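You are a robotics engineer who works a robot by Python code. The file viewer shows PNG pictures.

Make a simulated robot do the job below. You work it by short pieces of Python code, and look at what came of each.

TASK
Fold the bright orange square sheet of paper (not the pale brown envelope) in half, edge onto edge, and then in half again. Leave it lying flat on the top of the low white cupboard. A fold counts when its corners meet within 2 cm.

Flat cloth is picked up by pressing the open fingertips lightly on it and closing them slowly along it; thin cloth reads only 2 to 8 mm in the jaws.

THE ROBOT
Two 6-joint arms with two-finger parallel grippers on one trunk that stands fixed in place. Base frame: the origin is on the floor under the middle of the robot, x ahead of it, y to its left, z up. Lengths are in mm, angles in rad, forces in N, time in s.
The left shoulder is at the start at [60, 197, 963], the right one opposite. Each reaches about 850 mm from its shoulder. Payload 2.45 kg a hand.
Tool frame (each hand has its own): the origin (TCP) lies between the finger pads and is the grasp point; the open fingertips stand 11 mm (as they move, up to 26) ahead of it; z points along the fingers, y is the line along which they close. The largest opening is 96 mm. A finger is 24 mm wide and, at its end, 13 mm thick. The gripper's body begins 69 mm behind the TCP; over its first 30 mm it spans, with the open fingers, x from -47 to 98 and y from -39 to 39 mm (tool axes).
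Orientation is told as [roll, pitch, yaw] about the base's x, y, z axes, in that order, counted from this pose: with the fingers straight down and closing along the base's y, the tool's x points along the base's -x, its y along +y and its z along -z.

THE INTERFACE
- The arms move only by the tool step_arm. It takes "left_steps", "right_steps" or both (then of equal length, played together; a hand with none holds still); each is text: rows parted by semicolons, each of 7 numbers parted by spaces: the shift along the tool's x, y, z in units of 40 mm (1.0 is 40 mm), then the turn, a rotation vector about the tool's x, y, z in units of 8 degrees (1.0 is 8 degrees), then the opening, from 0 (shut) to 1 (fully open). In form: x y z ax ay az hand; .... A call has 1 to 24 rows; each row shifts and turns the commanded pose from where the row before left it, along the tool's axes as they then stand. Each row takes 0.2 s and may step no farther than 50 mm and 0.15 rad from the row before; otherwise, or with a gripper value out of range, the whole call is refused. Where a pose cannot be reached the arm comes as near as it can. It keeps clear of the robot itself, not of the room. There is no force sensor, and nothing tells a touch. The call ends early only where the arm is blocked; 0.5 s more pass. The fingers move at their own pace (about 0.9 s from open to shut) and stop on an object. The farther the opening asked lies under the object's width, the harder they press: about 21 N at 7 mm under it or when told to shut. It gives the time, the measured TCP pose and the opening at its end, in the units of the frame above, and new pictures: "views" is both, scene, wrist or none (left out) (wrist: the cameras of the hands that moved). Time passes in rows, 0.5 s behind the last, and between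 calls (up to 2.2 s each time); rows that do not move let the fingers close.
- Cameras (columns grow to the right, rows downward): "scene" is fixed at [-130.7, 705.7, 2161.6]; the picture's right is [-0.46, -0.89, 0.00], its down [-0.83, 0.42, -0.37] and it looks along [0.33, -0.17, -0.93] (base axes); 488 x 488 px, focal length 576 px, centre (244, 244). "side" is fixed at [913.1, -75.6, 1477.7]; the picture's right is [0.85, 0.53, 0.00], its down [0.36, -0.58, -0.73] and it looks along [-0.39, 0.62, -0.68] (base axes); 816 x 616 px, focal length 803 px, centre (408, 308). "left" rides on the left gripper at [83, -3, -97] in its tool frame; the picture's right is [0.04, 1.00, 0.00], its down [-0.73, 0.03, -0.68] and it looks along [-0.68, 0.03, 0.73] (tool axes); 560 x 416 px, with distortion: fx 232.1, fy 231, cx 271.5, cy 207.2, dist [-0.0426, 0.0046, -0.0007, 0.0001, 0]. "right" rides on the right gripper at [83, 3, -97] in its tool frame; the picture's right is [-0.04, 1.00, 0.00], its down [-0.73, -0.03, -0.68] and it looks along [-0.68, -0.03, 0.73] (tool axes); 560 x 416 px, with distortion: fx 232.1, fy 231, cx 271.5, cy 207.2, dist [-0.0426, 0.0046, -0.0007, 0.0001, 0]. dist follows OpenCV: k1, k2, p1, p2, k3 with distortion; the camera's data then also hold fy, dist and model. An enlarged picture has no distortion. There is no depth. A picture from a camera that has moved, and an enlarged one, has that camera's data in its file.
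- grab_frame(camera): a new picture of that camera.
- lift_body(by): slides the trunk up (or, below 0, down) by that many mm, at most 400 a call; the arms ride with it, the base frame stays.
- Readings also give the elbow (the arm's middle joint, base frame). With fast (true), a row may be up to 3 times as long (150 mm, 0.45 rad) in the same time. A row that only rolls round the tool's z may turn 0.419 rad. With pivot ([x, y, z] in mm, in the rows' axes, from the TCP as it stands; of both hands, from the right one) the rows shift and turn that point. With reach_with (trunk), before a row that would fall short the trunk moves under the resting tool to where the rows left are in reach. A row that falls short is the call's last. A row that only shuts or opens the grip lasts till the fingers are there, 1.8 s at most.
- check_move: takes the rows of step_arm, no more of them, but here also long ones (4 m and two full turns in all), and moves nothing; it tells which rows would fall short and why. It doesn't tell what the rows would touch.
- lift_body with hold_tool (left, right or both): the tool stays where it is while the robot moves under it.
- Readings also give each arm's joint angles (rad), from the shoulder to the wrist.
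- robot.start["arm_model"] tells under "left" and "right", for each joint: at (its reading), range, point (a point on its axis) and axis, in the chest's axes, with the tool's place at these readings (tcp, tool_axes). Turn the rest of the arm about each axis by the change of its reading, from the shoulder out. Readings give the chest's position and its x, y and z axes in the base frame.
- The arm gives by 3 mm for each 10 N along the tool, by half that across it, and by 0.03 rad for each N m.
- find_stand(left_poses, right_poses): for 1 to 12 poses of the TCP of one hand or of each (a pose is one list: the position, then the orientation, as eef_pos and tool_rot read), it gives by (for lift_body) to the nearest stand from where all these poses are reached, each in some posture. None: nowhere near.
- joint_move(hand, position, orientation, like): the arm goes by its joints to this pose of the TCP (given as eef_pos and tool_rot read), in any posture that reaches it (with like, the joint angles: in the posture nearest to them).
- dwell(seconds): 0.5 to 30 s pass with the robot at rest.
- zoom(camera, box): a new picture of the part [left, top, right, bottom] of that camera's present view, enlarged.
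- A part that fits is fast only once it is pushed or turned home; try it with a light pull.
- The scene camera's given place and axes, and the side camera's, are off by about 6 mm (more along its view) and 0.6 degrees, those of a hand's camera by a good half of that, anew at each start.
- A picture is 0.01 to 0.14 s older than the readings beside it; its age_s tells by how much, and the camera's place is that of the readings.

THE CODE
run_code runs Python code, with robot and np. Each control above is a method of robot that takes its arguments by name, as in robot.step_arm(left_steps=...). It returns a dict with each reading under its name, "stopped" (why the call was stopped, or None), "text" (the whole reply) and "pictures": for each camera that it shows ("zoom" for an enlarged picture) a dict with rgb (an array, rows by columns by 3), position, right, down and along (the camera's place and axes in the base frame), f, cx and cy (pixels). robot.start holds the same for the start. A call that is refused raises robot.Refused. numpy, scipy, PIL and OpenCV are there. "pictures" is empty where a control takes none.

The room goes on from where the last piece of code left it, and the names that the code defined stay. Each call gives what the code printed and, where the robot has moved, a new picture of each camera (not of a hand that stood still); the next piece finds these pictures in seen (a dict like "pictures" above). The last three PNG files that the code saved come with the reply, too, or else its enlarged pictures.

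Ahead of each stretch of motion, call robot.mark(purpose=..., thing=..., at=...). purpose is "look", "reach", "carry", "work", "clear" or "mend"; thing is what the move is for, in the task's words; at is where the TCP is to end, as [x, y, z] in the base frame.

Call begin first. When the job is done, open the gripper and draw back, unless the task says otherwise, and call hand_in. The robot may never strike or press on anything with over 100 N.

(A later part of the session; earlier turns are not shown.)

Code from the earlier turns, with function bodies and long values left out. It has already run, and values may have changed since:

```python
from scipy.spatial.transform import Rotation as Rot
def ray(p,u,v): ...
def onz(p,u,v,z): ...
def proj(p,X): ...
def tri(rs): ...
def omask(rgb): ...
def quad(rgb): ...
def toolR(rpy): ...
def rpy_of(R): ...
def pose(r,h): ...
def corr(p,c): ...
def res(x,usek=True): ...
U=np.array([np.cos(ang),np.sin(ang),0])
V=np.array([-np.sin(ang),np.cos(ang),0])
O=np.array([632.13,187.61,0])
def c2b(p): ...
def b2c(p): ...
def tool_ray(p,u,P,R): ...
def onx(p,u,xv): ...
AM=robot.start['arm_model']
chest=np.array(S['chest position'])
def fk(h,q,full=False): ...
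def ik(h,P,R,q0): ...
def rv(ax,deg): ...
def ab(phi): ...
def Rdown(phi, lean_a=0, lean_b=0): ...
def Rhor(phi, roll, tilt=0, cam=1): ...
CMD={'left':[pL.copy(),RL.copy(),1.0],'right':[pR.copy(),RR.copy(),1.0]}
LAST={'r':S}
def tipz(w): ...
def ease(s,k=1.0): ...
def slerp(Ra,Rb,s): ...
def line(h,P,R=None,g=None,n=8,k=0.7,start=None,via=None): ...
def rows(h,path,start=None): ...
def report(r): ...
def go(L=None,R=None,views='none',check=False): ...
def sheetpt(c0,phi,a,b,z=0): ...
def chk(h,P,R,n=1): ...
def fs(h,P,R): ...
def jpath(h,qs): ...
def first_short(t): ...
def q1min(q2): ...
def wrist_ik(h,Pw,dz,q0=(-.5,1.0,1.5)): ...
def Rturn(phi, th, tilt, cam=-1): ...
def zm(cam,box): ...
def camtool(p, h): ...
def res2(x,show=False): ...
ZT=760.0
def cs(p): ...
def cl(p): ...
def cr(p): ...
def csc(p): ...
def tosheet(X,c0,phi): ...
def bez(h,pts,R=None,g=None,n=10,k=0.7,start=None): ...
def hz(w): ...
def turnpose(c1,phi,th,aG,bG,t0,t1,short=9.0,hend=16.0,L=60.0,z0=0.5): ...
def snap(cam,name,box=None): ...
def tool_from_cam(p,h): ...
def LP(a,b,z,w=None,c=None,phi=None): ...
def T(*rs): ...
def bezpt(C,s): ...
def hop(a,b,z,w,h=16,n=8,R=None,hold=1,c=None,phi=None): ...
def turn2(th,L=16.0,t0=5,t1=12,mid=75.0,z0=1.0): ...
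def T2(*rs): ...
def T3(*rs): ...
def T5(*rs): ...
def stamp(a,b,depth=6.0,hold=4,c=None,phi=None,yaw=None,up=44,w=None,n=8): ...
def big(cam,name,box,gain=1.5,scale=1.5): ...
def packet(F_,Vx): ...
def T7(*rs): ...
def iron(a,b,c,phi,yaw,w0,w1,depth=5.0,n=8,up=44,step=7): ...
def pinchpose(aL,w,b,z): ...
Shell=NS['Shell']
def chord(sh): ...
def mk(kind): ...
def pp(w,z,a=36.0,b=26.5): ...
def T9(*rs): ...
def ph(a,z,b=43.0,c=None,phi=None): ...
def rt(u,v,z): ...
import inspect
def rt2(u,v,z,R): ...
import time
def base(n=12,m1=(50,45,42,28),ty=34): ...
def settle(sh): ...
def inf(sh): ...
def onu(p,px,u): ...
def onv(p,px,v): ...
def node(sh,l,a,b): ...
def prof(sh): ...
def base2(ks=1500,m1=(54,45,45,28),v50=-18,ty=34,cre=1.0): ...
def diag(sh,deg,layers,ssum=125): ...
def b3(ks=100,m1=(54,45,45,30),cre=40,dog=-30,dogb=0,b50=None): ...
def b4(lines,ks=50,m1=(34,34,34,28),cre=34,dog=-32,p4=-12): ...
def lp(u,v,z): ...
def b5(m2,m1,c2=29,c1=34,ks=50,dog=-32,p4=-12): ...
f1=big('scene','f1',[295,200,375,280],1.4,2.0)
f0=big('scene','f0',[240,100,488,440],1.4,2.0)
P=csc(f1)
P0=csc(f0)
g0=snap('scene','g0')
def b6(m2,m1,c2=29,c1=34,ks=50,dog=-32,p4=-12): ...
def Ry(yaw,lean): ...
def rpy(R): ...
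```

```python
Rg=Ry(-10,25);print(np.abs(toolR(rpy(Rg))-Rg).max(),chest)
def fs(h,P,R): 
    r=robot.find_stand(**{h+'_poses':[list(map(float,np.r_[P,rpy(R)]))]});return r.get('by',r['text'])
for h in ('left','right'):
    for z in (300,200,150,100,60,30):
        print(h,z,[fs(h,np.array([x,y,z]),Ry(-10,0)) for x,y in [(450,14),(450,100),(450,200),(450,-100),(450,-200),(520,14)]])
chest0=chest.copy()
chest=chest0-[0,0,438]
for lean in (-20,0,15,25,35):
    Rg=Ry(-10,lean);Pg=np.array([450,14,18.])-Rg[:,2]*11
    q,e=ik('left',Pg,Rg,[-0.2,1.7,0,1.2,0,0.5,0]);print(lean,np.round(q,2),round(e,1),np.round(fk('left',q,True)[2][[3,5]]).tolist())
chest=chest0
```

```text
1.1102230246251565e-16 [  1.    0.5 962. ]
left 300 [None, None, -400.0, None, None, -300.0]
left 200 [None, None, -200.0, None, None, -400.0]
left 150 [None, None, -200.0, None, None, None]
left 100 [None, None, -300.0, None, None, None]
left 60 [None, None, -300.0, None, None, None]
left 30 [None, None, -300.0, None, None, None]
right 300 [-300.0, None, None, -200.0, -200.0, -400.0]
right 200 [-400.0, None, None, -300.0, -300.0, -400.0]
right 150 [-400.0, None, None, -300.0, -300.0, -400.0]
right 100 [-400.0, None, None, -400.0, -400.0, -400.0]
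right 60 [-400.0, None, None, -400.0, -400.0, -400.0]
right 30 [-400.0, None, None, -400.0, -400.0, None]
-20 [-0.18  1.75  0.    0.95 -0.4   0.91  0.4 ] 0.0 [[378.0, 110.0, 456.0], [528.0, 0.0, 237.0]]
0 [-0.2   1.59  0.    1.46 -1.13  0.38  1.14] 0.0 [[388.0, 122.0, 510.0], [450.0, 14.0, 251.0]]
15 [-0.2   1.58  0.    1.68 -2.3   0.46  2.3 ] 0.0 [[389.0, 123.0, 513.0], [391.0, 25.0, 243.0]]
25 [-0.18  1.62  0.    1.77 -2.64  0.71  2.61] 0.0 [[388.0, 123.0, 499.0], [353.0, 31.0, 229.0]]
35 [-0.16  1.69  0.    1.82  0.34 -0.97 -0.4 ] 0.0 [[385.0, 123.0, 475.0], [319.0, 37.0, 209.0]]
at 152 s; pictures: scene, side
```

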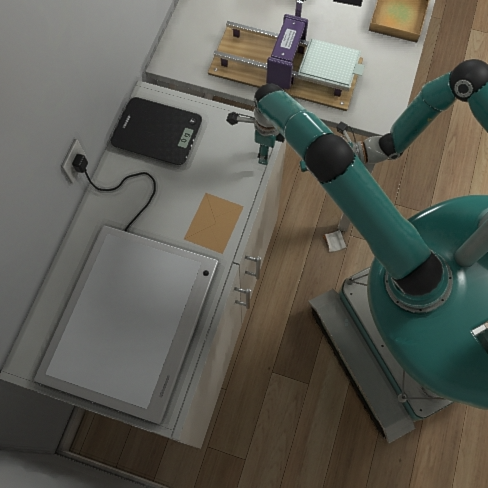

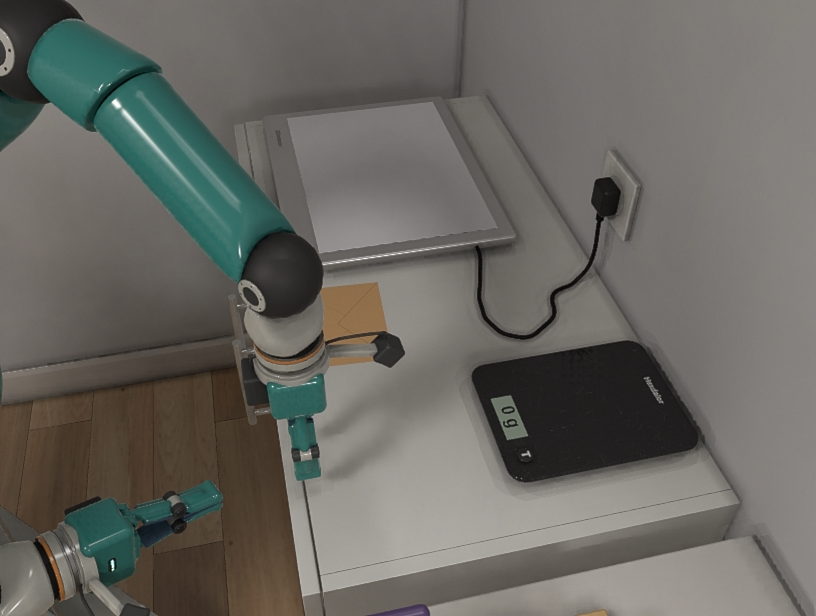

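```python
BOX={'cupboard':([-1000,0,0],[0,430,760]),'handles':([-525,-50,540],[-380,0,730]),'table':([28,-314,670],[900,340,762]),'items':([70,-260,760],[600,150,890]),'leg':([55,-284,0],[101,-238,700])}
def bd(X,b):
    c=b2c(X)+[0,0,ZT];lo,hi=map(np.array,b);return np.linalg.norm(np.maximum(np.maximum(lo-c,c-hi),0),axis=-1)
def spheres(h,q,w):
    P,R,J=fk(h,q,True);S_=[]
    for a_,b_,r_ in [(J[1],J[3],52),(J[3],J[4],52),(J[4],J[5],45),(J[5],P-R[:,2]*115,46)]:
        S_+=[(a_+(b_-a_)*t,r_,'arm') for t in np.linspace(0,1,9)]
    S_+=[(J[3],62,'elbow')]
    for x in (-25,0,25):
        for y in (-20,20): S_+=[(P+R@[x,y,-88],22,'body')]
    S_+=[(P+R@[88,0,-105],26,'cam')]
    for sg in (-1,1):
        for x in (-5,5):
            S_+=[(P+R@[x,sg*(w/2+6.5),tipz(w)-7],7.5,'tip'),(P+R@[x,sg*(w/2+8),tipz(w)-25],9,'pad'),(P+R@[x*1.5,sg*(w/2+10),tipz(w)-45],11,'knuckle')]
    return S_
def clear(h,q,w=96,skip=()):
    S_=spheres(h,q,w);X=np.array([s_[0] for s_ in S_]);r_=np.array([s_[1] for s_ in S_]);best=(1e9,)
    for k,b in BOX.items():
        if k in skip: continue
        d=bd(X,b)-r_;i=d.argmin()
        if d[i]<best[0]: best=(round(float(d[i])),k,S_[i][2])
    return best
qR=np.array(LAST['r']['right_joint angles']);qL=np.array(LAST['r']['left_joint angles'])
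for qe in ([0.35,0.8,0,1.87,2.31,1.0,1.47],[0.5,0.8,0,1.87,2.31,1.0,1.47],[0.5,0.9,0,1.7,2.31,0.6,1.47]):
    qe=np.array(qe);P_,R_,J=fk('right',qe,True);print(qe,np.round(P_),np.round(J[[3,5]]).tolist(),np.round(R_[:,2],2))
    print([clear('right',qR+(qe-qR)*t,0) for t in np.linspace(0,1,7)])
    out=[]
    for dz in (0,100,200,300,438):
        chest=chest0-[0,0,dz];out.append(clear('right',qe,0))
    chest=chest0;print(out)
for z in (0,400,760): print(z,[np.round(onz(csc(g0),u,v,z)[:2]).tolist() for u,v in [(487,0),(487,100),(487,200),(435,0)]])
```

```text
[0.35 0.8  0.   1.87 2.31 1.   1.47] [ 664. -239.  864.] [[309.0, -353.0, 1128.0], [461.0, -324.0, 885.0]] [ 0.92  0.38 -0.1 ]
[(15, 'table', 'cam'), (-26, 'items', 'cam'), (-40, 'items', 'arm'), (-46, 'items', 'arm'), (-22, 'items', 'body'), (-11, 'items', 'knuckle'), (-8, 'items', 'tip')]
[(-8, 'items', 'tip'), (-11, 'table', 'knuckle'), (-11, 'table', 'knuckle'), (66, 'table', 'body'), (155, 'leg', 'body')]
[0.5  0.8  0.   1.87 2.31 1.   1.47] [ 646. -323.  833.] [[293.0, -387.0, 1115.0], [434.0, -378.0, 865.0]] [ 0.96  0.25 -0.15]
[(15, 'table', 'cam'), (-26, 'items', 'cam'), (-46, 'items', 'arm'), (-36, 'items', 'arm'), (-11, 'items', 'knuckle'), (-8, 'items', 'tip'), (57, 'table', 'tip')]
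[(57, 'table', 'tip'), (11, 'table', 'tip'), (31, 'table', 'tip'), (122, 'table', 'body'), (217, 'leg', 'body')]
[0.5  0.9  0.   1.7  2.31 0.6  1.47] [ 656. -349.  739.] [[310.0, -387.0, 1086.0], [466.0, -389.0, 845.0]] [ 0.86  0.18 -0.48]
[(15, 'table', 'cam'), (-26, 'items', 'cam'), (-46, 'items', 'arm'), (-45, 'items', 'arm'), (-20, 'table', 'body'), (-11, 'table', 'knuckle'), (23, 'table', 'tip')]
[(23, 'table', 'tip'), (39, 'table', 'tip'), (97, 'table', 'body'), (175, 'table', 'arm'), (241, 'leg', 'body')]
0 [[1208.0, -1266.0], [741.0, -931.0], [339.0, -642.0], [1322.0, -1045.0]]
400 [[960.0, -899.0], [579.0, -626.0], [252.0, -391.0], [1052.0, -719.0]]
760 [[736.0, -569.0], [434.0, -352.0], [174.0, -165.0], [810.0, -426.0]]
at 152 s; pictures: none, as the robot has not moved
```

```python
from scipy.optimize import minimize
idx=[0,1,3,4,5]
def qpath(q0,qm,qe,n,k=0.7): 
    return [(1-s_)**2*q0+2*s_*(1-s_)*qm+s_*s_*qe for s_ in [ease(i/n,k) for i in range(1,n+1)]]
def mind(h,q,w):
    S_=spheres(h,q,w);X=np.array([s_[0] for s_ in S_]);r_=np.array([s_[1] for s_ in S_])
    return min((bd(X,b)-r_).min() for b in BOX.values())
def unpack(x):
    qm=qR.copy();qe=qR.copy();qm[idx]=x[:5];qe[idx]=x[5:];return qm,qe
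def cost(x):
    global chest
    qm,qe=unpack(x);c=0;qs=qpath(qR,qm,qe,8,0.0);prev=fk('right',qR)[0]
    for i,q in enumerate(qs):
        c+=max(0,min(25+15*i,65)-mind('right',q,0))**2*0.1
        P_,R_,J=fk('right',q,True);c+=np.linalg.norm(P_-prev)*0.05;prev=P_
        c+=1e3*max(0,q1min(q[1])+0.08-q[0])**2*10+1e3*max(0,q[3]-2.3)**2
        for X in (J[5],P_): c+=0.1*max(0,330-np.hypot(X[0]+0,X[1]*0.85))**2
    for dz in (0,150,300,438):
        chest=chest0-[0,0,dz];c+=max(0,110-mind('right',qe,0))**2*0.1
    chest=chest0
    return c+6*np.sum((qe-qR)**2)+2*np.sum((qm-(qR+qe)/2)**2)
t0=time.time()
res=minimize(cost,np.r_[-0.3,0.6,2.1,1.9,0.8,0.5,0.5,2.1,1.6,0.7],method='BFGS',options=dict(maxiter=40,eps=1e-3))
qm,qe=unpack(res.x);print(res.fun,np.round(qm,2),np.round(qe,2),time.time()-t0)
for q in qpath(qR,qm,qe,10):
    P_,R_,J=fk('right',q,True);print(np.round(P_),np.round(J[5]),np.round(R_[:,2],2),clear('right',q,0))
```

```text
51.34288235324795 [-0.49  0.23  0.    2.28  1.84  0.21  1.47] [ 0.31 -0.1   0.    2.25  2.26  0.3   1.47] 6.24349308013916
[479. 201. 798.] [414.  -4. 851.] [ 0.29  0.92 -0.24] (38, 'items', 'cam')
[482. 182. 838.] [418. -19. 905.] [ 0.29  0.91 -0.3 ] (26, 'items', 'cam')
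[489. 146. 884.] [417. -47. 965.] [ 0.32  0.87 -0.36] (37, 'items', 'cam')
[501.  92. 928.] [ 409.  -88. 1020.] [ 0.41  0.81 -0.41] (56, 'items', 'body')
[516.  21. 967.] [ 396. -138. 1063.] [ 0.54  0.72 -0.44] (65, 'items', 'tip')
[528. -61. 997.] [ 379. -193. 1094.] [ 0.67  0.6  -0.44] (84, 'items', 'tip')
[ 533. -146. 1020.] [ 359. -245. 1113.] [ 0.79  0.45 -0.42] (112, 'items', 'tip')
[ 530. -225. 1035.] [ 338. -290. 1124.] [ 0.87  0.29 -0.4 ] (152, 'items', 'tip')
[ 521. -289. 1046.] [ 319. -324. 1130.] [ 0.91  0.16 -0.38] (194, 'items', 'tip')
[ 513. -329. 1052.] [ 307. -344. 1133.] [ 0.93  0.07 -0.36] (224, 'items', 'tip')
at 152 s; pictures: none, as the robot has not moved
```

```python
def relpath(h,qs,q0,g):
    P0,R0=fk(h,q0);dP=CMD[h][0]-P0;dR=CMD[h][1]@R0.T
    return [[fk(h,q)[0]+dP,dR@fk(h,q)[1],g] for q in qs]
def trace(h,path,q0,show=True,skip=()):
    q=np.array(q0);out=[];prev=CMD[h]
    for P_,R_,g_ in path:
        qn,e=ik(h,P_,R_,q);dq=np.abs(qn-q).max();q=qn;out.append(q)
        if show: print(np.round(P_),np.round(q,2),'e%.0f'%e,'step %.0f %.3f dq %.2f'%(np.linalg.norm(P_-prev[0]),Rot.from_matrix(R_@prev[1].T).magnitude(),dq),clear(h,q,g_*96,skip))
        prev=[P_,R_]
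    return out
def bez2(h,pts,R=None,g=None,n=10,k=0.7,start=None,r0=0.0,r1=1.0):
    from math import comb
    p0,R0,g0=start if start is not None else CMD[h]
    R=R0 if R is None else R;g=g0 if g is None else g
    C=[p0]+[np.array(p,float) for p in pts];m=len(C)-1;out=[]
    for i in range(1,n+1):
        s_=ease(i/n,k);s2=np.clip((s_-r0)/(r1-r0),0,1)
        out.append([sum(comb(m,j)*s_**j*(1-s_)**(m-j)*C[j] for j in range(m+1)),slerp(R0,R,s2),g0+(g-g0)*s2])
    return out
Rp=relpath('right',qpath(qR,qm,qe,17,0.6),qR,0.0)
Rh=Ry(-10,10)
Lp=[list(CMD['left'])]*2+bez2('left',[(500,270,860),(400,170,840),(395,70,700),(400,50,550)],Rh,1.0,n=22,k=0.6)
Rp=Rp+[Rp[-1]]*(len(Lp)-len(Rp))
_=trace('right',Rp[:17],qR);print();qsL=trace('left',Lp,qL)
print(robot.check_move(left_steps=rows('left',Lp),right_steps=rows('right',Rp))['text'])
for dz in (0,100,200,300,400):
    chest=chest0-[0,0,dz];print(dz,clear('left',qsL[-1],96),clear('right',qe,0))
chest=chest0
```

```text
[478. 201. 785.] [-0.37  1.17  0.    1.9   2.27  0.96  1.47] e0 step 16 0.048 dq 0.06 (29, 'table', 'cam')
[479. 194. 806.] [-0.38  1.1   0.    1.93  2.24  0.9   1.47] e0 step 22 0.062 dq 0.08 (33, 'items', 'cam')
[480. 182. 831.] [-0.38  1.    0.    1.97  2.2   0.83  1.47] e0 step 27 0.071 dq 0.09 (26, 'items', 'cam')
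[483. 166. 856.] [-0.38  0.9   0.    2.01  2.16  0.75  1.47] e0 step 31 0.076 dq 0.10 (19, 'items', 'cam')
[488. 143. 883.] [-0.37  0.79  0.    2.05  2.12  0.68  1.47] e0 step 35 0.079 dq 0.11 (35, 'items', 'cam')
[495. 114. 909.] [-0.35  0.67  0.    2.09  2.09  0.6   1.48] e0 step 39 0.081 dq 0.11 (50, 'items', 'body')
[503.  79. 933.] [-0.32  0.56  0.    2.13  2.06  0.53  1.48] e0 step 43 0.085 dq 0.11 (57, 'items', 'body')
[511.  39. 955.] [-0.28  0.45  0.    2.16  2.05  0.46  1.48] e0 step 46 0.091 dq 0.11 (64, 'items', 'tip')
[519.  -5. 975.] [-0.22  0.35  0.    2.19  2.04  0.41  1.49] e0 step 49 0.098 dq 0.10 (64, 'items', 'tip')
[526. -51. 992.] [-0.16  0.25  0.    2.21  2.04  0.37  1.49] e0 step 50 0.106 dq 0.09 (79, 'items', 'tip')
[ 530. -100. 1006.] [-0.09  0.17  0.    2.23  2.05  0.33  1.5 ] e0 step 50 0.113 dq 0.08 (93, 'items', 'tip')
[ 532. -148. 1018.] [-0.01  0.1   0.    2.24  2.07  0.31  1.5 ] e0 step 50 0.117 dq 0.08 (110, 'items', 'tip')
[ 532. -194. 1027.] [0.07 0.04 0.   2.25 2.1  0.3  1.5 ] e0 step 48 0.118 dq 0.08 (133, 'items', 'tip')
[ 528. -238. 1035.] [ 0.15 -0.01  0.    2.25  2.13  0.29  1.51] e0 step 44 0.113 dq 0.08 (158, 'items', 'tip')
[ 523. -276. 1042.] [ 0.22 -0.05  0.    2.25  2.16  0.3   1.51] e0 step 39 0.103 dq 0.07 (184, 'items', 'tip')
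[ 517. -308. 1047.] [ 0.28 -0.08  0.    2.25  2.19  0.3   1.51] e0 step 33 0.087 dq 0.06 (207, 'items', 'tip')
[ 512. -332. 1050.] [ 0.33 -0.1   0.    2.25  2.22  0.3   1.5 ] e0 step 25 0.066 dq 0.05 (226, 'items', 'tip')

[550. 303. 820.] [ 0.15  0.68  0.    1.48 -0.42  0.97 -2.27] e0 step 0 0.000 dq 0.00 (35, 'cupboard', 'tip')
[550. 303. 820.] [ 0.15  0.68  0.    1.48 -0.42  0.97 -2.27] e0 step 0 0.000 dq 0.00 (35, 'cupboard', 'tip')
[545. 300. 823.] [ 0.14  0.66  0.    1.51 -0.42  0.96 -2.22] e0 step 6 0.048 dq 0.05 (38, 'cupboard', 'tip')
[539. 296. 827.] [ 0.14  0.64  0.    1.54 -0.42  0.95 -2.15] e0 step 9 0.063 dq 0.07 (42, 'cupboard', 'tip')
[531. 289. 831.] [ 0.13  0.61  0.    1.59 -0.41  0.94 -2.06] e0 step 11 0.076 dq 0.09 (46, 'cupboard', 'tip')
[521. 281. 834.] [ 0.11  0.58  0.    1.64 -0.41  0.91 -1.95] e0 step 13 0.088 dq 0.11 (50, 'cupboard', 'tip')
[510. 270. 836.] [ 0.1   0.55  0.    1.71 -0.41  0.88 -1.83] e0 step 16 0.098 dq 0.12 (54, 'cupboard', 'tip')
[497. 258. 836.] [ 0.08  0.52  0.    1.78 -0.42  0.84 -1.69] e0 step 18 0.107 dq 0.14 (58, 'cupboard', 'tip')
[484. 243. 833.] [ 0.05  0.49  0.    1.86 -0.43  0.79 -1.53] e0 step 20 0.115 dq 0.16 (65, 'cupboard', 'tip')
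[470. 227. 827.] [ 0.02  0.47  0.    1.94 -0.45  0.73 -1.35] e0 step 22 0.120 dq 0.18 (72, 'cupboard', 'tip')
[457. 209. 819.] [-0.01  0.47  0.    2.02 -0.48  0.67 -1.15] e0 step 24 0.125 dq 0.20 (82, 'cupboard', 'tip')
[444. 190. 806.] [-0.04  0.48  0.    2.09 -0.53  0.59 -0.92] e0 step 26 0.128 dq 0.23 (94, 'cupboard', 'tip')
[433. 171. 791.] [-0.08  0.5   0.    2.15 -0.62  0.51 -0.66] e0 step 27 0.129 dq 0.26 (107, 'cupboard', 'tip')
[423. 152. 772.] [-0.11  0.55  0.    2.21 -0.75  0.43 -0.35] e0 step 29 0.129 dq 0.31 (122, 'cupboard', 'pad')
[415. 133. 750.] [-0.14  0.62  0.    2.24 -0.94  0.36  0.01] e0 step 30 0.128 dq 0.37 (119, 'table', 'knuckle')
[409. 116. 726.] [-0.17  0.7   0.    2.26 -1.21  0.32  0.45] e0 step 30 0.125 dq 0.44 (110, 'table', 'body')
[405. 101. 700.] [-0.2   0.79  0.    2.27 -1.52  0.3   0.91] e0 step 30 0.120 dq 0.46 (96, 'table', 'body')
[402.  87. 674.] [-0.21  0.88  0.    2.25 -1.78  0.32  1.32] e0 step 30 0.115 dq 0.41 (84, 'table', 'body')
[400.  76. 648.] [-0.22  0.98  0.    2.23 -1.98  0.35  1.64] e0 step 28 0.107 dq 0.32 (76, 'table', 'body')
[399.  67. 623.] [-0.23  1.06  0.    2.19 -2.1   0.38  1.87] e0 step 26 0.098 dq 0.24 (69, 'table', 'body')
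[399.  60. 600.] [-0.23  1.14  0.    2.15 -2.18  0.41  2.05] e0 step 24 0.088 dq 0.17 (63, 'table', 'body')
[399.  55. 580.] [-0.22  1.21  0.    2.11 -2.23  0.43  2.17] e0 step 21 0.076 dq 0.13 (59, 'table', 'body')
[400.  52. 563.] [-0.22  1.26  0.    2.08 -2.26  0.45  2.26] e0 step 17 0.063 dq 0.09 (58, 'table', 'body')
[400.  50. 550.] [-0.21  1.3   0.    2.05 -2.28  0.46  2.33] e0 step 13 0.048 dq 0.06 (60, 'table', 'body')
every row is in reach
0 (60, 'table', 'body') (224, 'items', 'tip')
100 (80, 'table', 'arm') (174, 'items', 'tip')
200 (80, 'leg', 'knuckle') (138, 'table', 'tip')
300 (80, 'leg', 'knuckle') (110, 'table', 'tip')
400 (80, 'leg', 'knuckle') (112, 'table', 'tip')
at 152 s; pictures: scene, side
```

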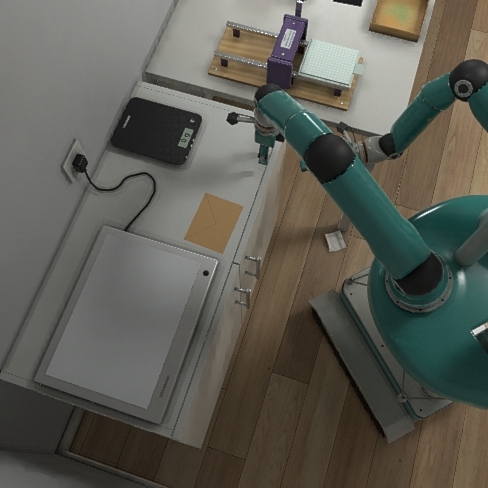

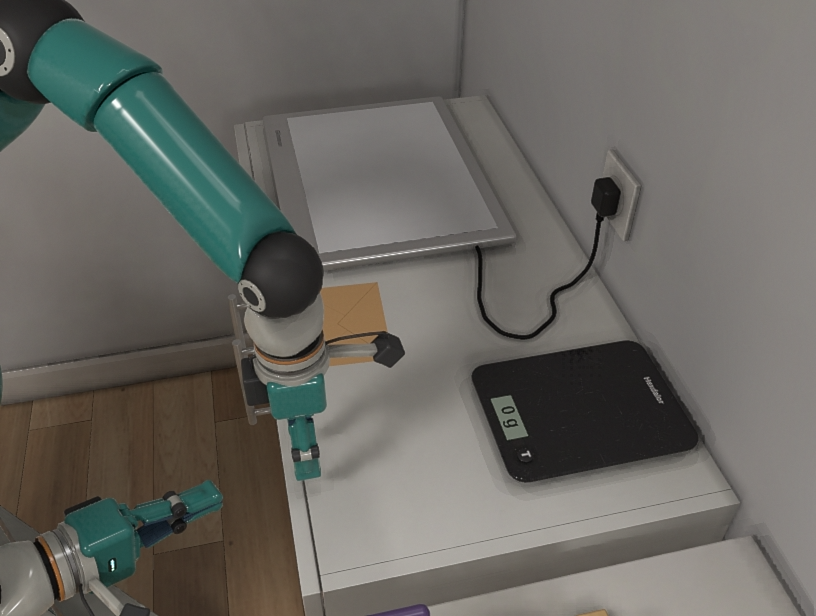

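```python
Rp=relpath('right',qpath(qR,qm,qe,19,0.6),qR,0.0)
Rp=Rp+[Rp[-1]]*(len(Lp)-len(Rp))
t=robot.check_move(left_steps=rows('left',Lp),right_steps=rows('right',Rp))['text'];print(t)
if t.startswith('every row'):
    robot.mark(purpose='mend',thing='folded orange sheet of paper',at=[float(x) for x in Lp[-1][0]])
    r=go(L=Lp,R=Rp)
```

```text
every row is in reach
left tcp [ -66.47 -262.05 -211.8 ] err [ 1.06 -0.78 -1.8 ] rot err [ 0.   -0.1  -0.04] w 94.5 tip [ -64.79 -260.89 -223.26] q [-0.22  1.3   0.    2.05 -2.28  0.46  2.33]
right tcp [ 280.21 -452.76  290.8 ] err [-1.11  0.49  0.45] rot err [-0.17  0.25 -0.07] w 0.0 tip [ 295.65 -434.95  281.27] q [ 0.32 -0.1   0.    2.25  2.21  0.29  1.52]
t 157.3 stopped None chest [0.5, 0.2, 961.7]
at 157 s; pictures: scene, right, left, side
```

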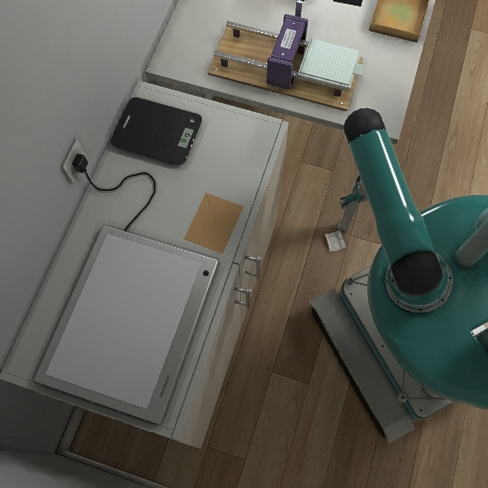

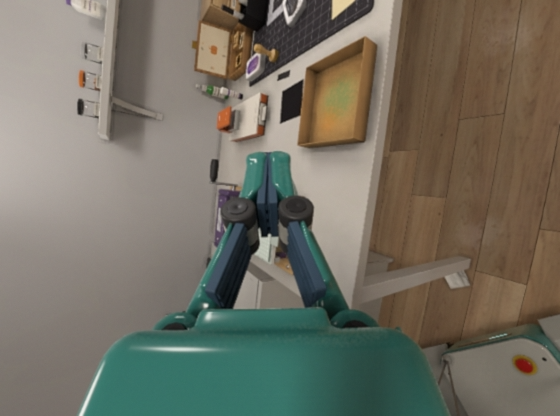

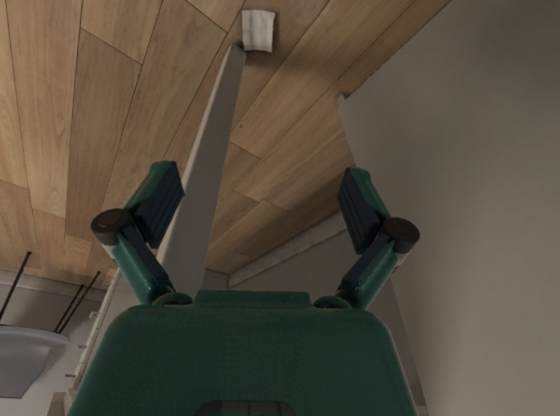

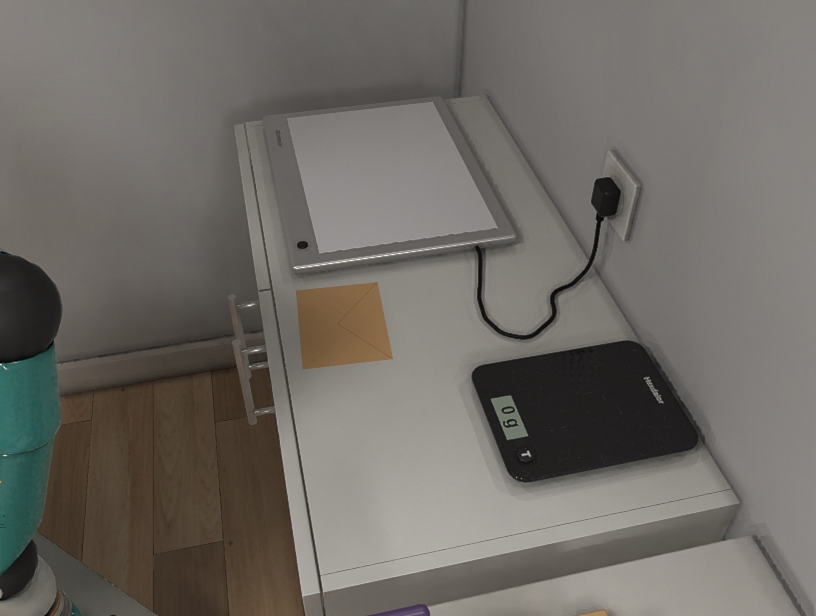

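```python
Rr=cr(seen['right'])
for px in [(404,10),(385,150),(368,290)]: print('table front edge',np.round(b2c(onz(Rr,*px,735)),0))
for px in [(395,10),(375,150),(355,290)]: print('table front edge top',np.round(b2c(onz(Rr,*px,760)),0))
h3=big('left','h3',[215,0,305,70],1.3,1.6)
h1=big('scene','h1',[295,200,375,280],1.4,2.0)
```

```text
table front edge [ 606. -316.  -25.]
table front edge [ 368. -314.  -25.]
table front edge [ 115. -322.  -25.]
table front edge top [ 593. -315.    0.]
table front edge top [ 364. -311.    0.]
table front edge top [ 115. -312.    0.]
at 157 s; pictures: h3.png, h1.png
```

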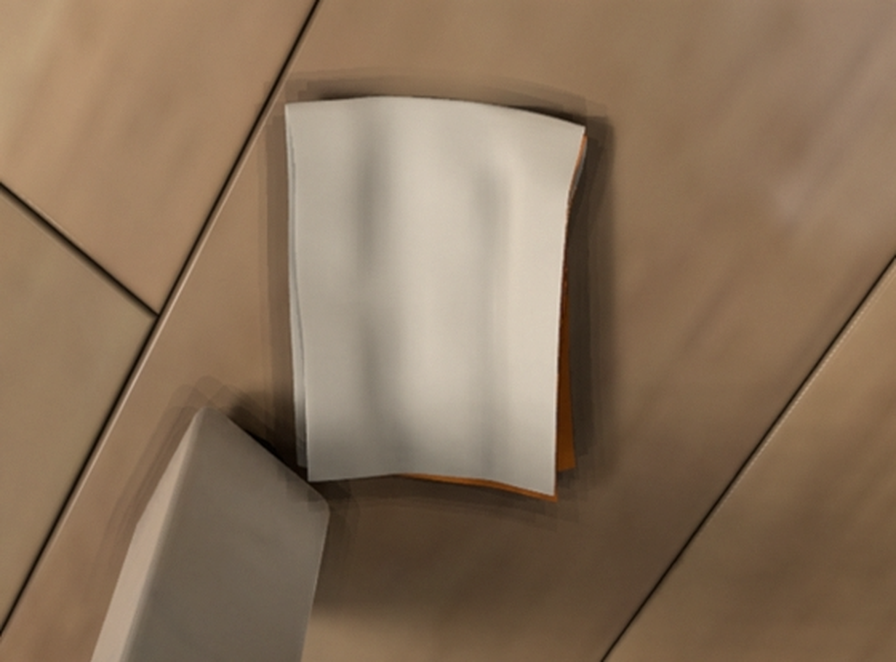

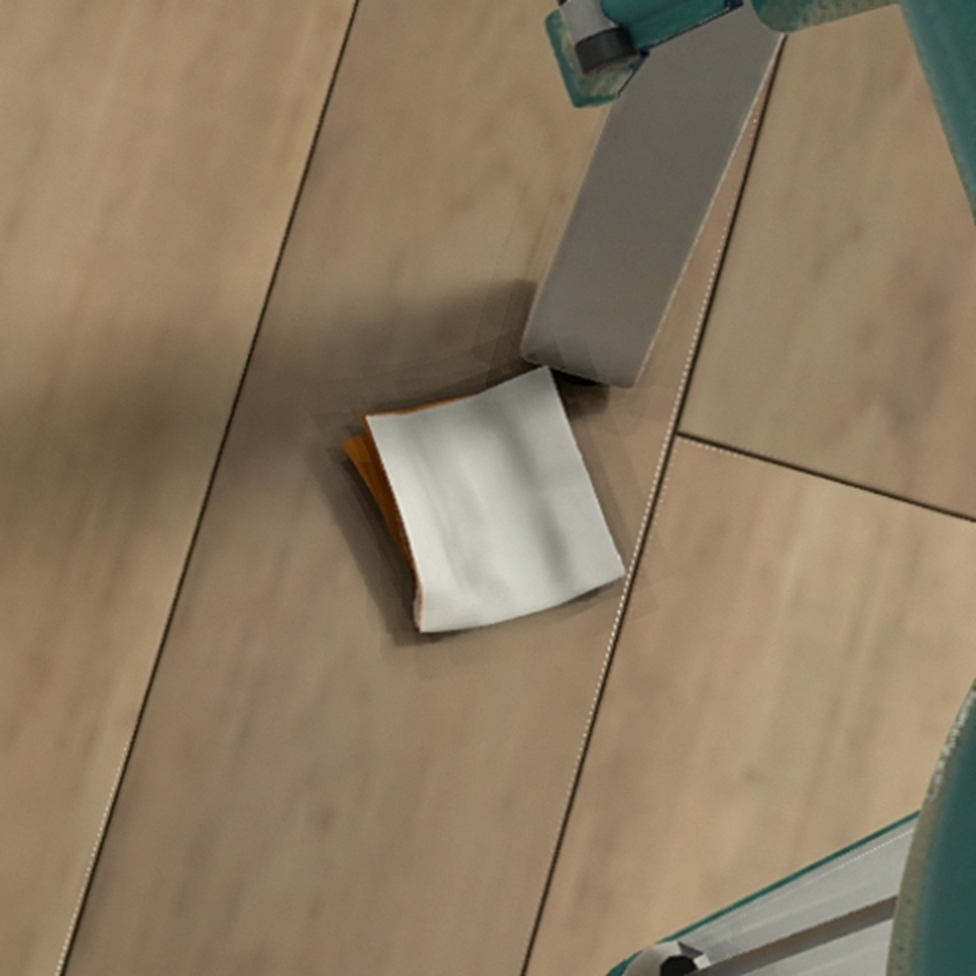

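```python
Lc=cl(h3);P=csc(h1)
FP={'vertex':((286,103),(625,572)),'crease':((586,127),(421,632)),'P1':((555,495),(366,416)),'P4':((576,468),(343,445)),'rear up':((308,481),(550,367)),'leg a':((329,508),(522,357)),'leg b':((203,407),(632,388))}
for k,(a_,b_) in FP.items():
    X,e=tri([ray(Lc,a_[0]/1.6,a_[1]/1.6),ray(P,b_[0]/2,b_[1]/2)]);print(k,np.round(X,1),np.round(e,1))
robot.mark(purpose='mend',thing='folded orange sheet of paper',at=[400.,50.,150.])
r=robot.lift_body(by=-400);LAST['r']=r
print(r['text'])
dz=np.array(r['chest position'])-chest0;print(dz)
```

```text
vertex [422.1 -16.5  10.7] [0.5 0.5]
crease [435.3  52.6   9.1] [1. 1.]
P1 [502.9  36.8  29.5] [0.7 0.7]
P4 [504.   42.1   8.8] [1. 1.]
rear up [491.2 -25.5  29.3] [1.3 1.3]
leg a [501.8 -23.2  17.5] [1.1 1.1]
leg b [477.2 -51.4  12.2] [1. 1.]
time: 162.7
left_eef_pos: [401.3, 48.5, 149.0]
left_tool_rot: [0.0, -0.177, -0.178]
left_gripper_width: 94.5
left_joint angles: [-0.216, 1.3, 0.0, 2.047, -2.281, 0.463, 2.325]
left_elbow: [382.0, 149.3, 639.4]
right_eef_pos: [512.2, -330.1, 652.3]
right_tool_rot: [-1.143, 0.452, 1.84]
right_gripper_width: 0.0
right_joint angles: [0.316, -0.106, 0.0, 2.248, 2.218, 0.288, 1.513]
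right_elbow: [61.5, -315.2, 879.2]
trunk travel left (down, up): [-38.0, 552.0]
chest position: [1.0, 1.5, 562.3]
chest axes: [[1.0, 0.0, -0.0005], [0.0, 1.0, 0.0], [0.0005, 0.0, 1.0]]
[   0.     1.  -399.7]
at 163 s; pictures: scene, right, left, side
```

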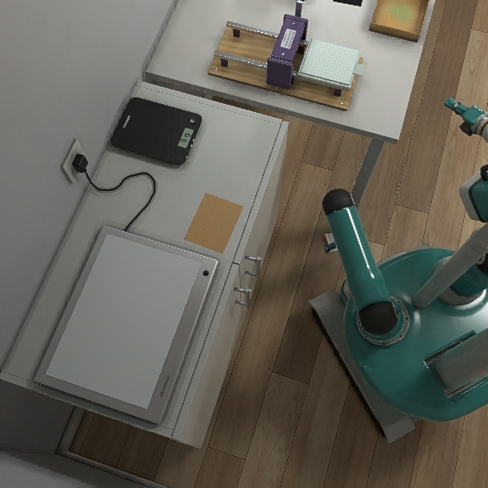

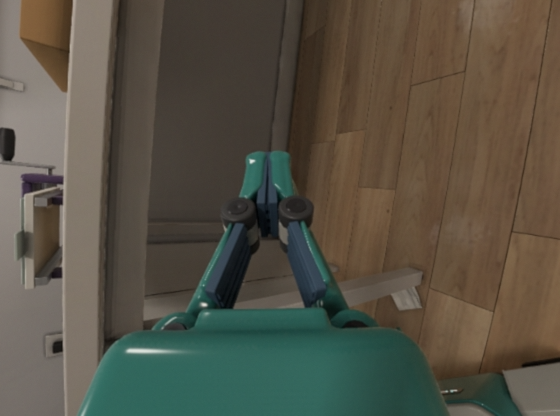

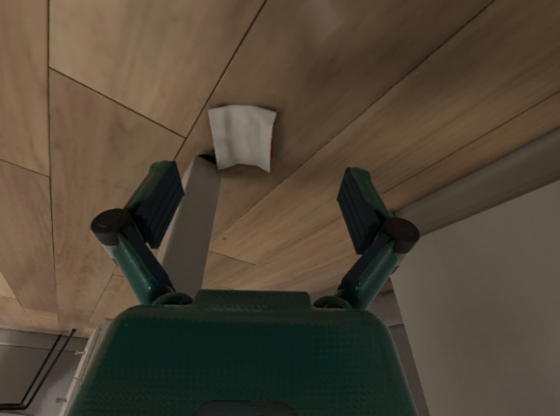

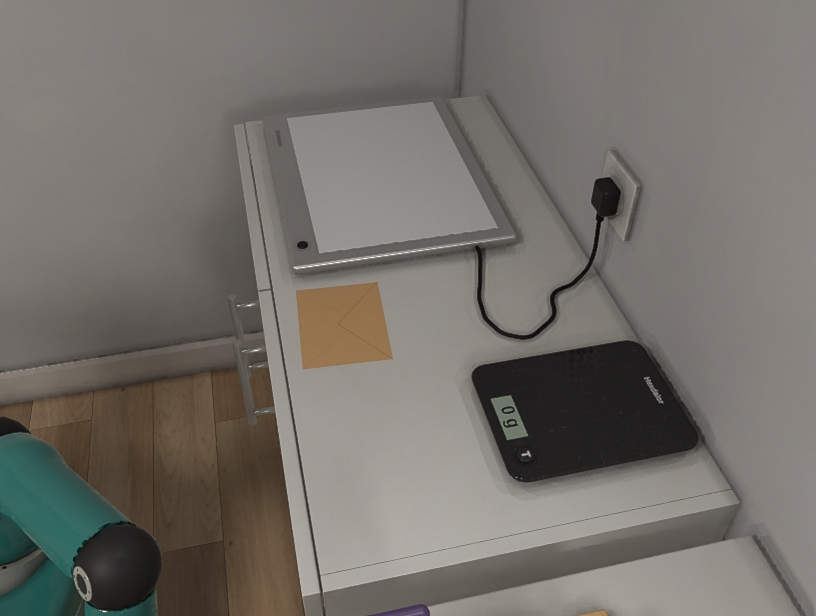

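```python
for h in CMD: CMD[h][0]=CMD[h][0]-np.array([0,0,400.])
chest=chest0-[0,0,400]
report(r)
k3=big('left','k3',[190,90,305,185],1.8,1.7)
k2=big('right','k2',[378,268,438,322],1.5,1.5)
```

```text
left tcp [ -65.55 -261.41 -611.  ] err [ 1.98 -0.15 -1.  ] rot err [ 0.08 -0.12 -0.2 ] w 94.5 tip [ -63.87 -260.25 -622.46] q [-0.22  1.3   0.    2.05 -2.28  0.46  2.33]
right tcp [ 280.07 -451.63 -107.7 ] err [-1.25  1.62  1.95] rot err [-0.08  0.2  -0.13] w 0.0 tip [ 295.54 -433.83 -117.19] q [ 0.32 -0.11  0.    2.25  2.22  0.29  1.51]
t 162.7 stopped None chest [1.0, 1.5, 562.3]
at 163 s; pictures: k3.png, k2.png
```

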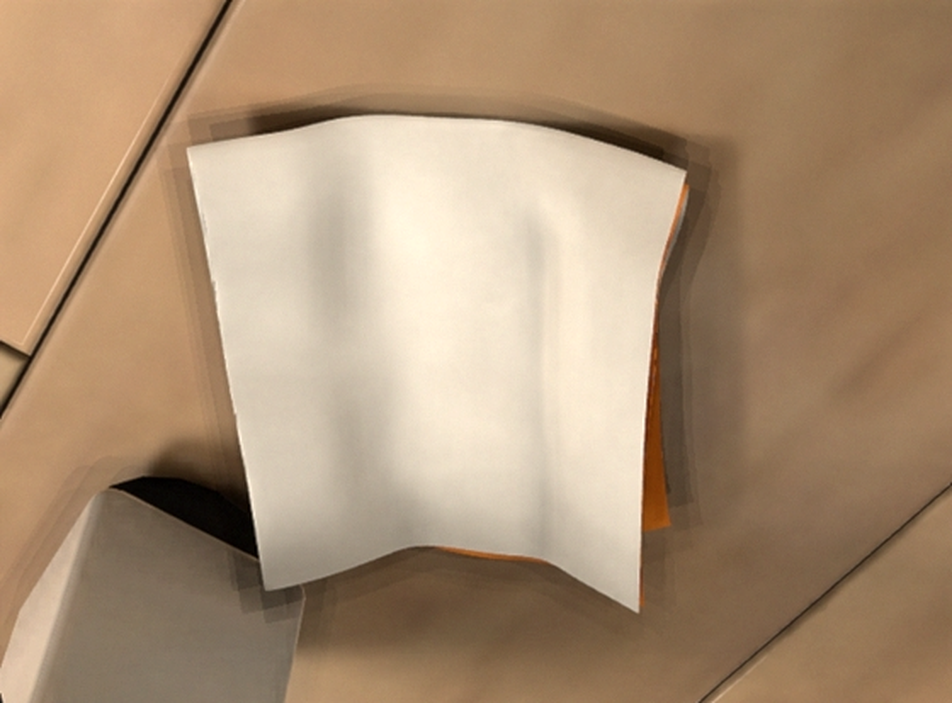

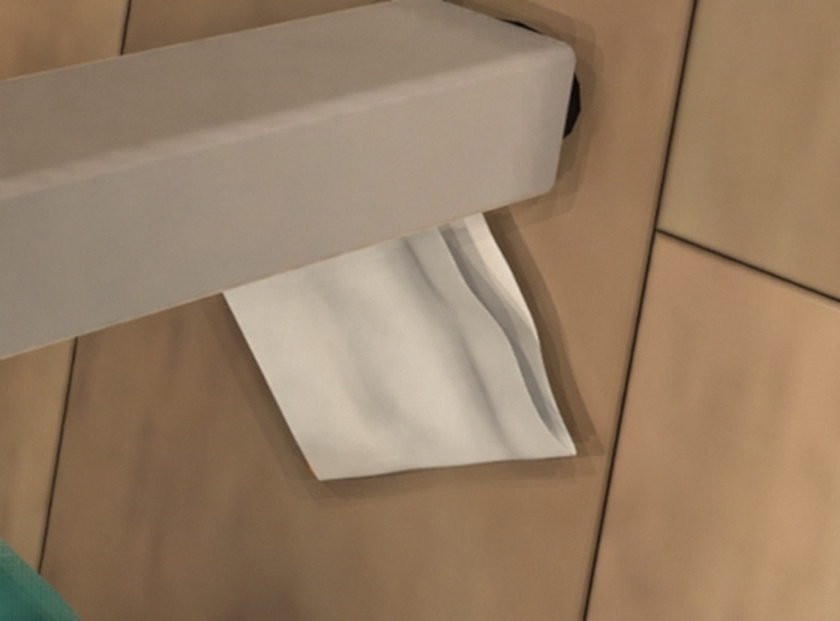

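```python
L2=cl(k3);Rr=cr(k2)
FP2={'vertex':(187,149),'crease':(686,172),'P1':(638,612),'P4':(669,525),'rear up':(266,590),'leg a':(305,598),'leg b':(107,488)}
Q={}
for k,b_ in FP2.items():
    a_,c_=FP[k]
    X,e=tri([ray(Lc,a_[0]/1.6,a_[1]/1.6),ray(L2,b_[0]/1.7,b_[1]/1.7)])
    X3,e3=tri([ray(Lc,a_[0]/1.6,a_[1]/1.6),ray(L2,b_[0]/1.7,b_[1]/1.7),ray(P,c_[0]/2,c_[1]/2)]);Q[k]=X3
    print(k,np.round(X,1),np.round(e,1),np.round(X3,1),np.round(e3,1))
for k,px in {'vertex':(577,455),'crease':(318,480)}.items():
    X,e=tri([ray(Rr,px[0]/1.5,px[1]/1.5),ray(L2,FP2[k][0]/1.7,FP2[k][1]/1.7)]);print('R',k,np.round(X,1),np.round(e,1))
# floor joint seen in three views
X,e=tri([ray(Lc,158/1.6,315/1.6),ray(L2,30/1.7,358/1.7),ray(P,677/2,435/2),ray(Rr,657/1.5,231/1.5)]);print('floor',np.round(X,1),np.round(e,1))
X,e=tri([ray(Lc,158/1.6,315/1.6),ray(L2,30/1.7,358/1.7)]);print('floor',np.round(X,1),np.round(e,1))
print(np.linalg.norm(Q['P1']-Q['P4']))
```

```text
vertex [423.6 -16.9   5.9] [0.2 0.2] [422.9 -16.9   7.5] [0.3 0.7 0.9]
crease [437.4  53.1   4.2] [0.5 0.5] [435.2  53.    8.7] [1.1 1.  1. ]
P1 [505.7  36.8  23.5] [0.4 0.4] [503.9  36.7  26. ] [0.9 1.  1. ]
P4 [508.2  41.9  -0.8] [0.3 0.3] [505.3  41.7   3.5] [1.4 1.2 1.4]
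rear up [495.7 -26.8  20. ] [0.4 0.4] [493.2 -26.4  23. ] [1.3 1.3 1.8]
leg a [504.7 -23.6  13.1] [0.5 0.5] [502.5 -23.1  15.7] [1.2 1.1 1.3]
leg b [479.8 -51.8   8. ] [0.6 0.6] [478.  -51.4  10.2] [0.9 1.3 1.5]
R vertex [419.9 -14.7  12. ] [0.6 0.6]
R crease [433.4  54.1  11.2] [0. 0.]
floor [459.1 -59.3  -0.1] [1.9 1.6 1.2 1.1]
floor [462.7 -61.   -6.2] [0.2 0.2]
23.06972666396401
at 163 s; pictures: none, as the robot has not moved
```

```python
BOX['leg']=([55,-282,0],[99,-239,700])
Rg=Ry(-10,15)
def tcp_for(tip,R,w): return np.array(tip,float)-R[:,2]*tipz(w)
tipG=np.array([453.5,13.3,7.0])
Pg=tcp_for(tipG,Rg,90)
Lp=bez2('left',[(425,22,110),Pg-Rg[:,2]*55,Pg],Rg,90/96,n=12,k=0.8,r1=0.6)
qL=np.array(LAST['r']['left_joint angles'])
qsL=trace('left',Lp,qL)
print(robot.check_move(left_steps=rows('left',Lp))['text'])
print(np.round(Pg+Rg@[83,-3,-97]))
```

```text
[402.  47. 146.] [-0.22  1.32  0.    2.03 -2.28  0.46  2.33] e0 step 5 0.005 dq 0.02 (78, 'leg', 'knuckle')
[407.  43. 139.] [-0.22  1.34  0.    2.   -2.29  0.47  2.33] e0 step 9 0.009 dq 0.03 (72, 'leg', 'knuckle')
[412.  37. 129.] [-0.22  1.38  0.    1.96 -2.3   0.47  2.34] e0 step 12 0.012 dq 0.04 (65, 'leg', 'tip')
[418.  32. 117.] [-0.22  1.41  0.    1.91 -2.31  0.48  2.35] e0 step 14 0.014 dq 0.05 (57, 'leg', 'tip')
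[424.  27. 104.] [-0.22  1.46  0.    1.86 -2.33  0.48  2.36] e0 step 15 0.016 dq 0.05 (50, 'leg', 'tip')
[429.  22.  90.] [-0.21  1.5   0.    1.81 -2.35  0.49  2.37] e0 step 16 0.017 dq 0.05 (43, 'leg', 'tip')
[434.  19.  75.] [-0.2   1.55  0.    1.76 -2.37  0.5   2.38] e0 step 16 0.015 dq 0.05 (37, 'leg', 'tip')
[439.  17.  60.] [-0.19  1.59  0.    1.7  -2.35  0.49  2.35] e0 step 16 0.000 dq 0.06 (32, 'leg', 'tip')
[443.  16.  47.] [-0.18  1.63  0.    1.64 -2.34  0.47  2.31] e0 step 15 0.000 dq 0.06 (28, 'leg', 'tip')
[446.  15.  34.] [-0.16  1.67  0.    1.58 -2.32  0.46  2.28] e0 step 13 0.000 dq 0.05 (24, 'leg', 'tip')
[449.  14.  25.] [-0.15  1.7   0.    1.54 -2.31  0.45  2.26] e0 step 10 0.000 dq 0.04 (22, 'leg', 'tip')
[450.  14.  20.] [-0.15  1.71  0.    1.52 -2.3   0.45  2.25] e0 step 5 0.000 dq 0.02 (21, 'leg', 'tip')
every row is in reach
[346.  29.  92.]
at 163 s; pictures: scene, side
```

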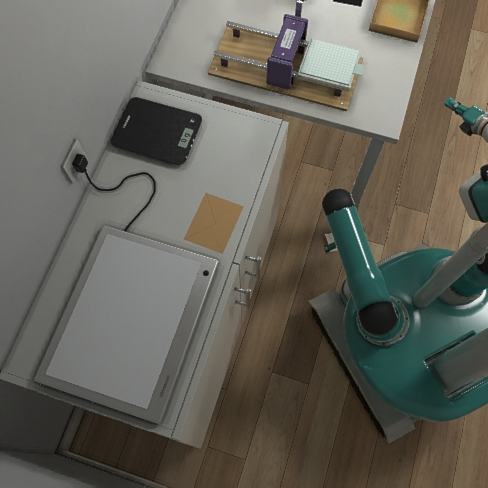

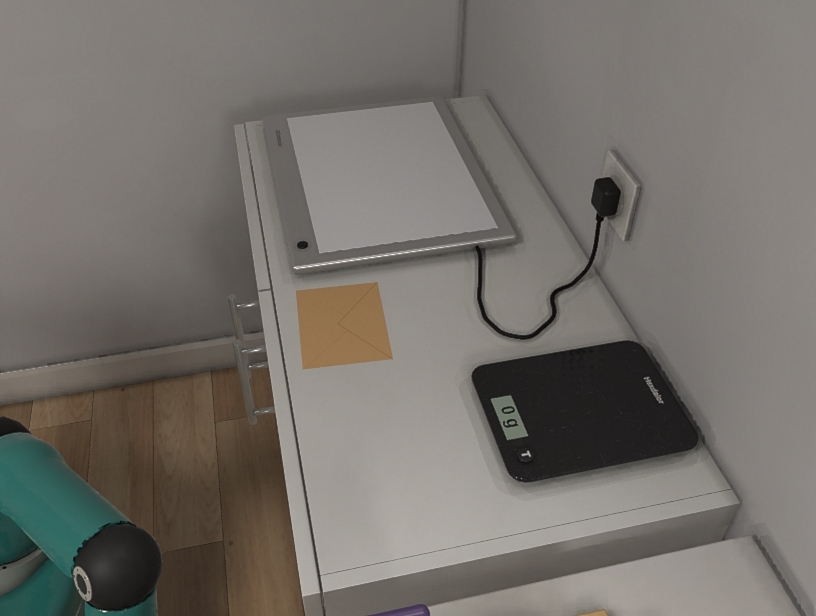

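```python
robot.mark(purpose='mend',thing='folded orange sheet of paper',at=[float(x) for x in Pg])
r=go(L=Lp)
print(r['left_eef_pos'])
k3=big('left','k3',[140,100,400,290],1.8,1.7)
k2=big('right','k2',[370,262,450,335],1.5,1.5)
```

```text
left tcp [  -6.63 -252.73 -741.3 ] err [-0.05 -1.18 -1.31] rot err [-0.05 -0.12  0.  ] w 90.5 tip [  -3.78 -250.78 -754.12] q [-0.15  1.71  0.    1.52 -2.31  0.45  2.25]
right tcp [ 279.22 -452.05 -108.8 ] err [-2.1   1.2   0.85] rot err [-0.17  0.25 -0.07] w 0.0 tip [ 294.66 -434.24 -118.33] q [ 0.32 -0.1   0.    2.25  2.22  0.29  1.51]
t 165.5 stopped None chest [1.0, 1.5, 562.3]
[449.2, 13.1, 18.7]
at 166 s; pictures: scene, left, side, k3.png, k2.png
```

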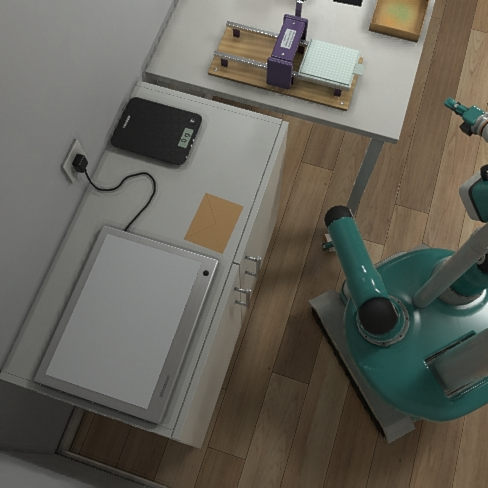

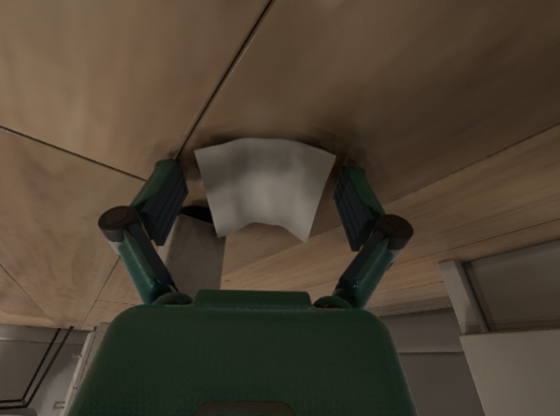

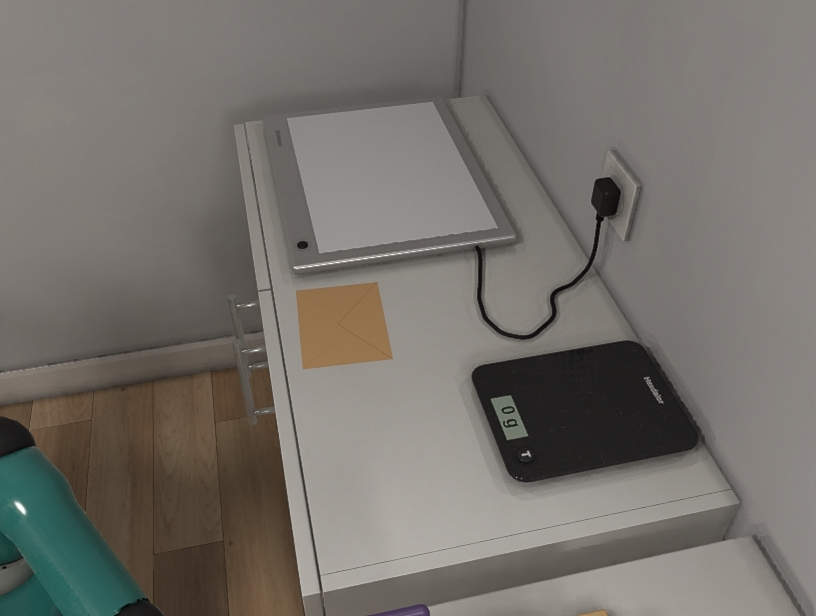

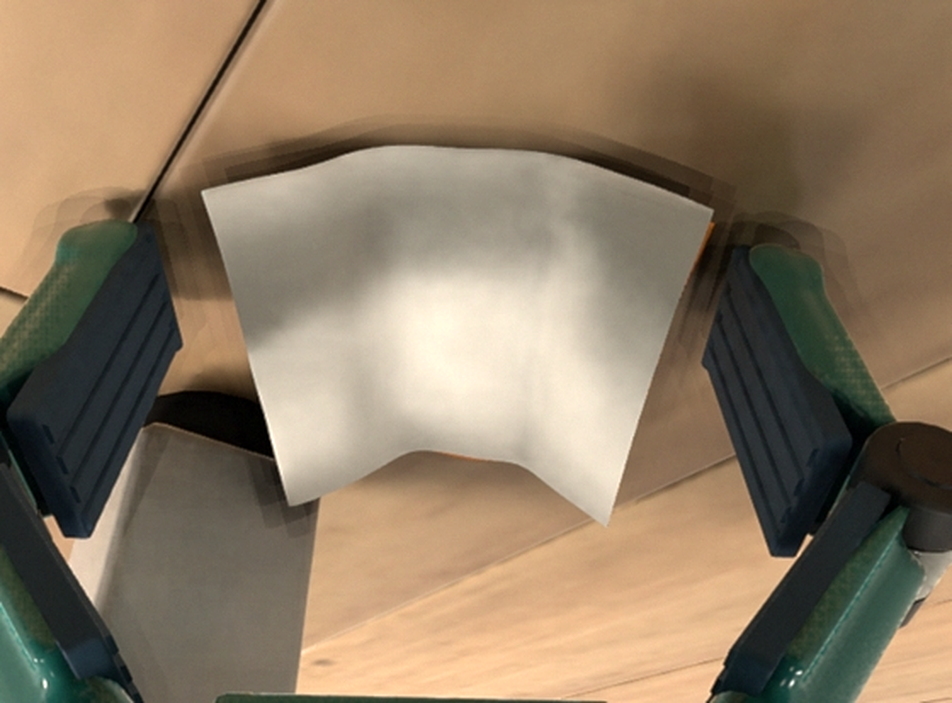

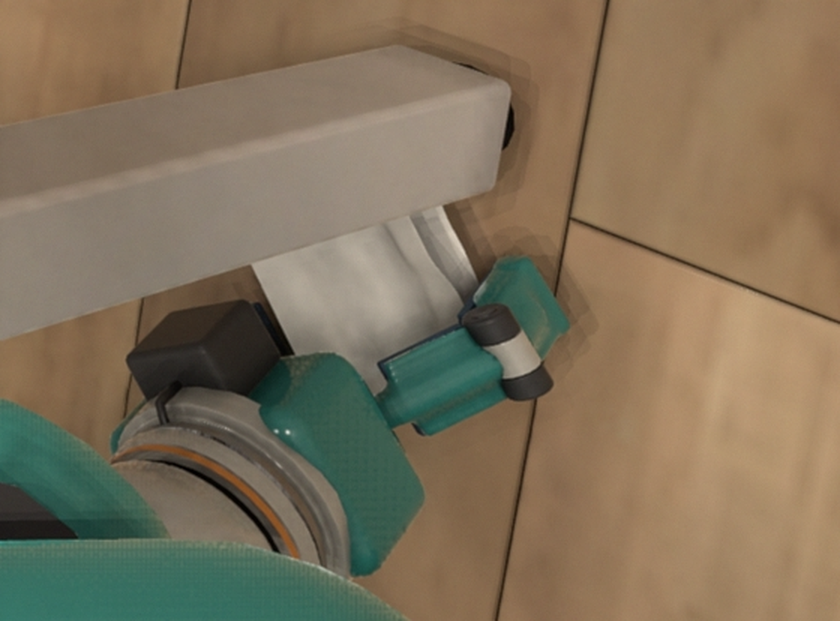

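```python
Lp=[]
for i,(w,z) in enumerate([(86,7.2),(82,7),(78,6.6),(74,6.4),(70,6.4),(66,6.8),(62,8.5),(58,10.5),(54.5,12.5)]):
    Lp.append([tcp_for([453.5,13.3+min(i,3)*0.5,z],Rg,w),Rg,w/96])
Lp+=[Lp[-1]]*2
Lp+=line('left',Lp[-1][0]+np.array([-14,10,38.]),Rg,n=6,k=0.8,start=Lp[-1])
t=robot.check_move(left_steps=rows('left',Lp))['text'];print(t)
robot.mark(purpose='mend',thing='folded orange sheet of paper',at=[float(x) for x in Lp[-1][0]])
r=go(L=Lp)
k3=big('left','k3',[140,100,400,290],1.8,1.7)
k2=big('right','k2',[355,262,445,345],1.5,1.5)
```

```text
every row is in reach
left tcp [ -25.94 -255.15 -690.1 ] err [ 0.69 -0.49 -2.75] rot err [-0.12 -0.03  0.  ] w 53.6 tip [ -21.03 -251.79 -712.4 ] q [-0.18  1.55  0.    1.76 -2.4   0.5   2.38]
right tcp [ 279.22 -452.05 -108.9 ] err [-2.1   1.2   0.75] rot err [-0.17  0.25 -0.07] w 0.0 tip [ 294.66 -434.24 -118.43] q [ 0.32 -0.1   0.    2.25  2.22  0.29  1.51]
t 169.4 stopped None chest [1.0, 1.5, 562.3]
at 169 s; pictures: scene, left, side, k3.png, k2.png
```

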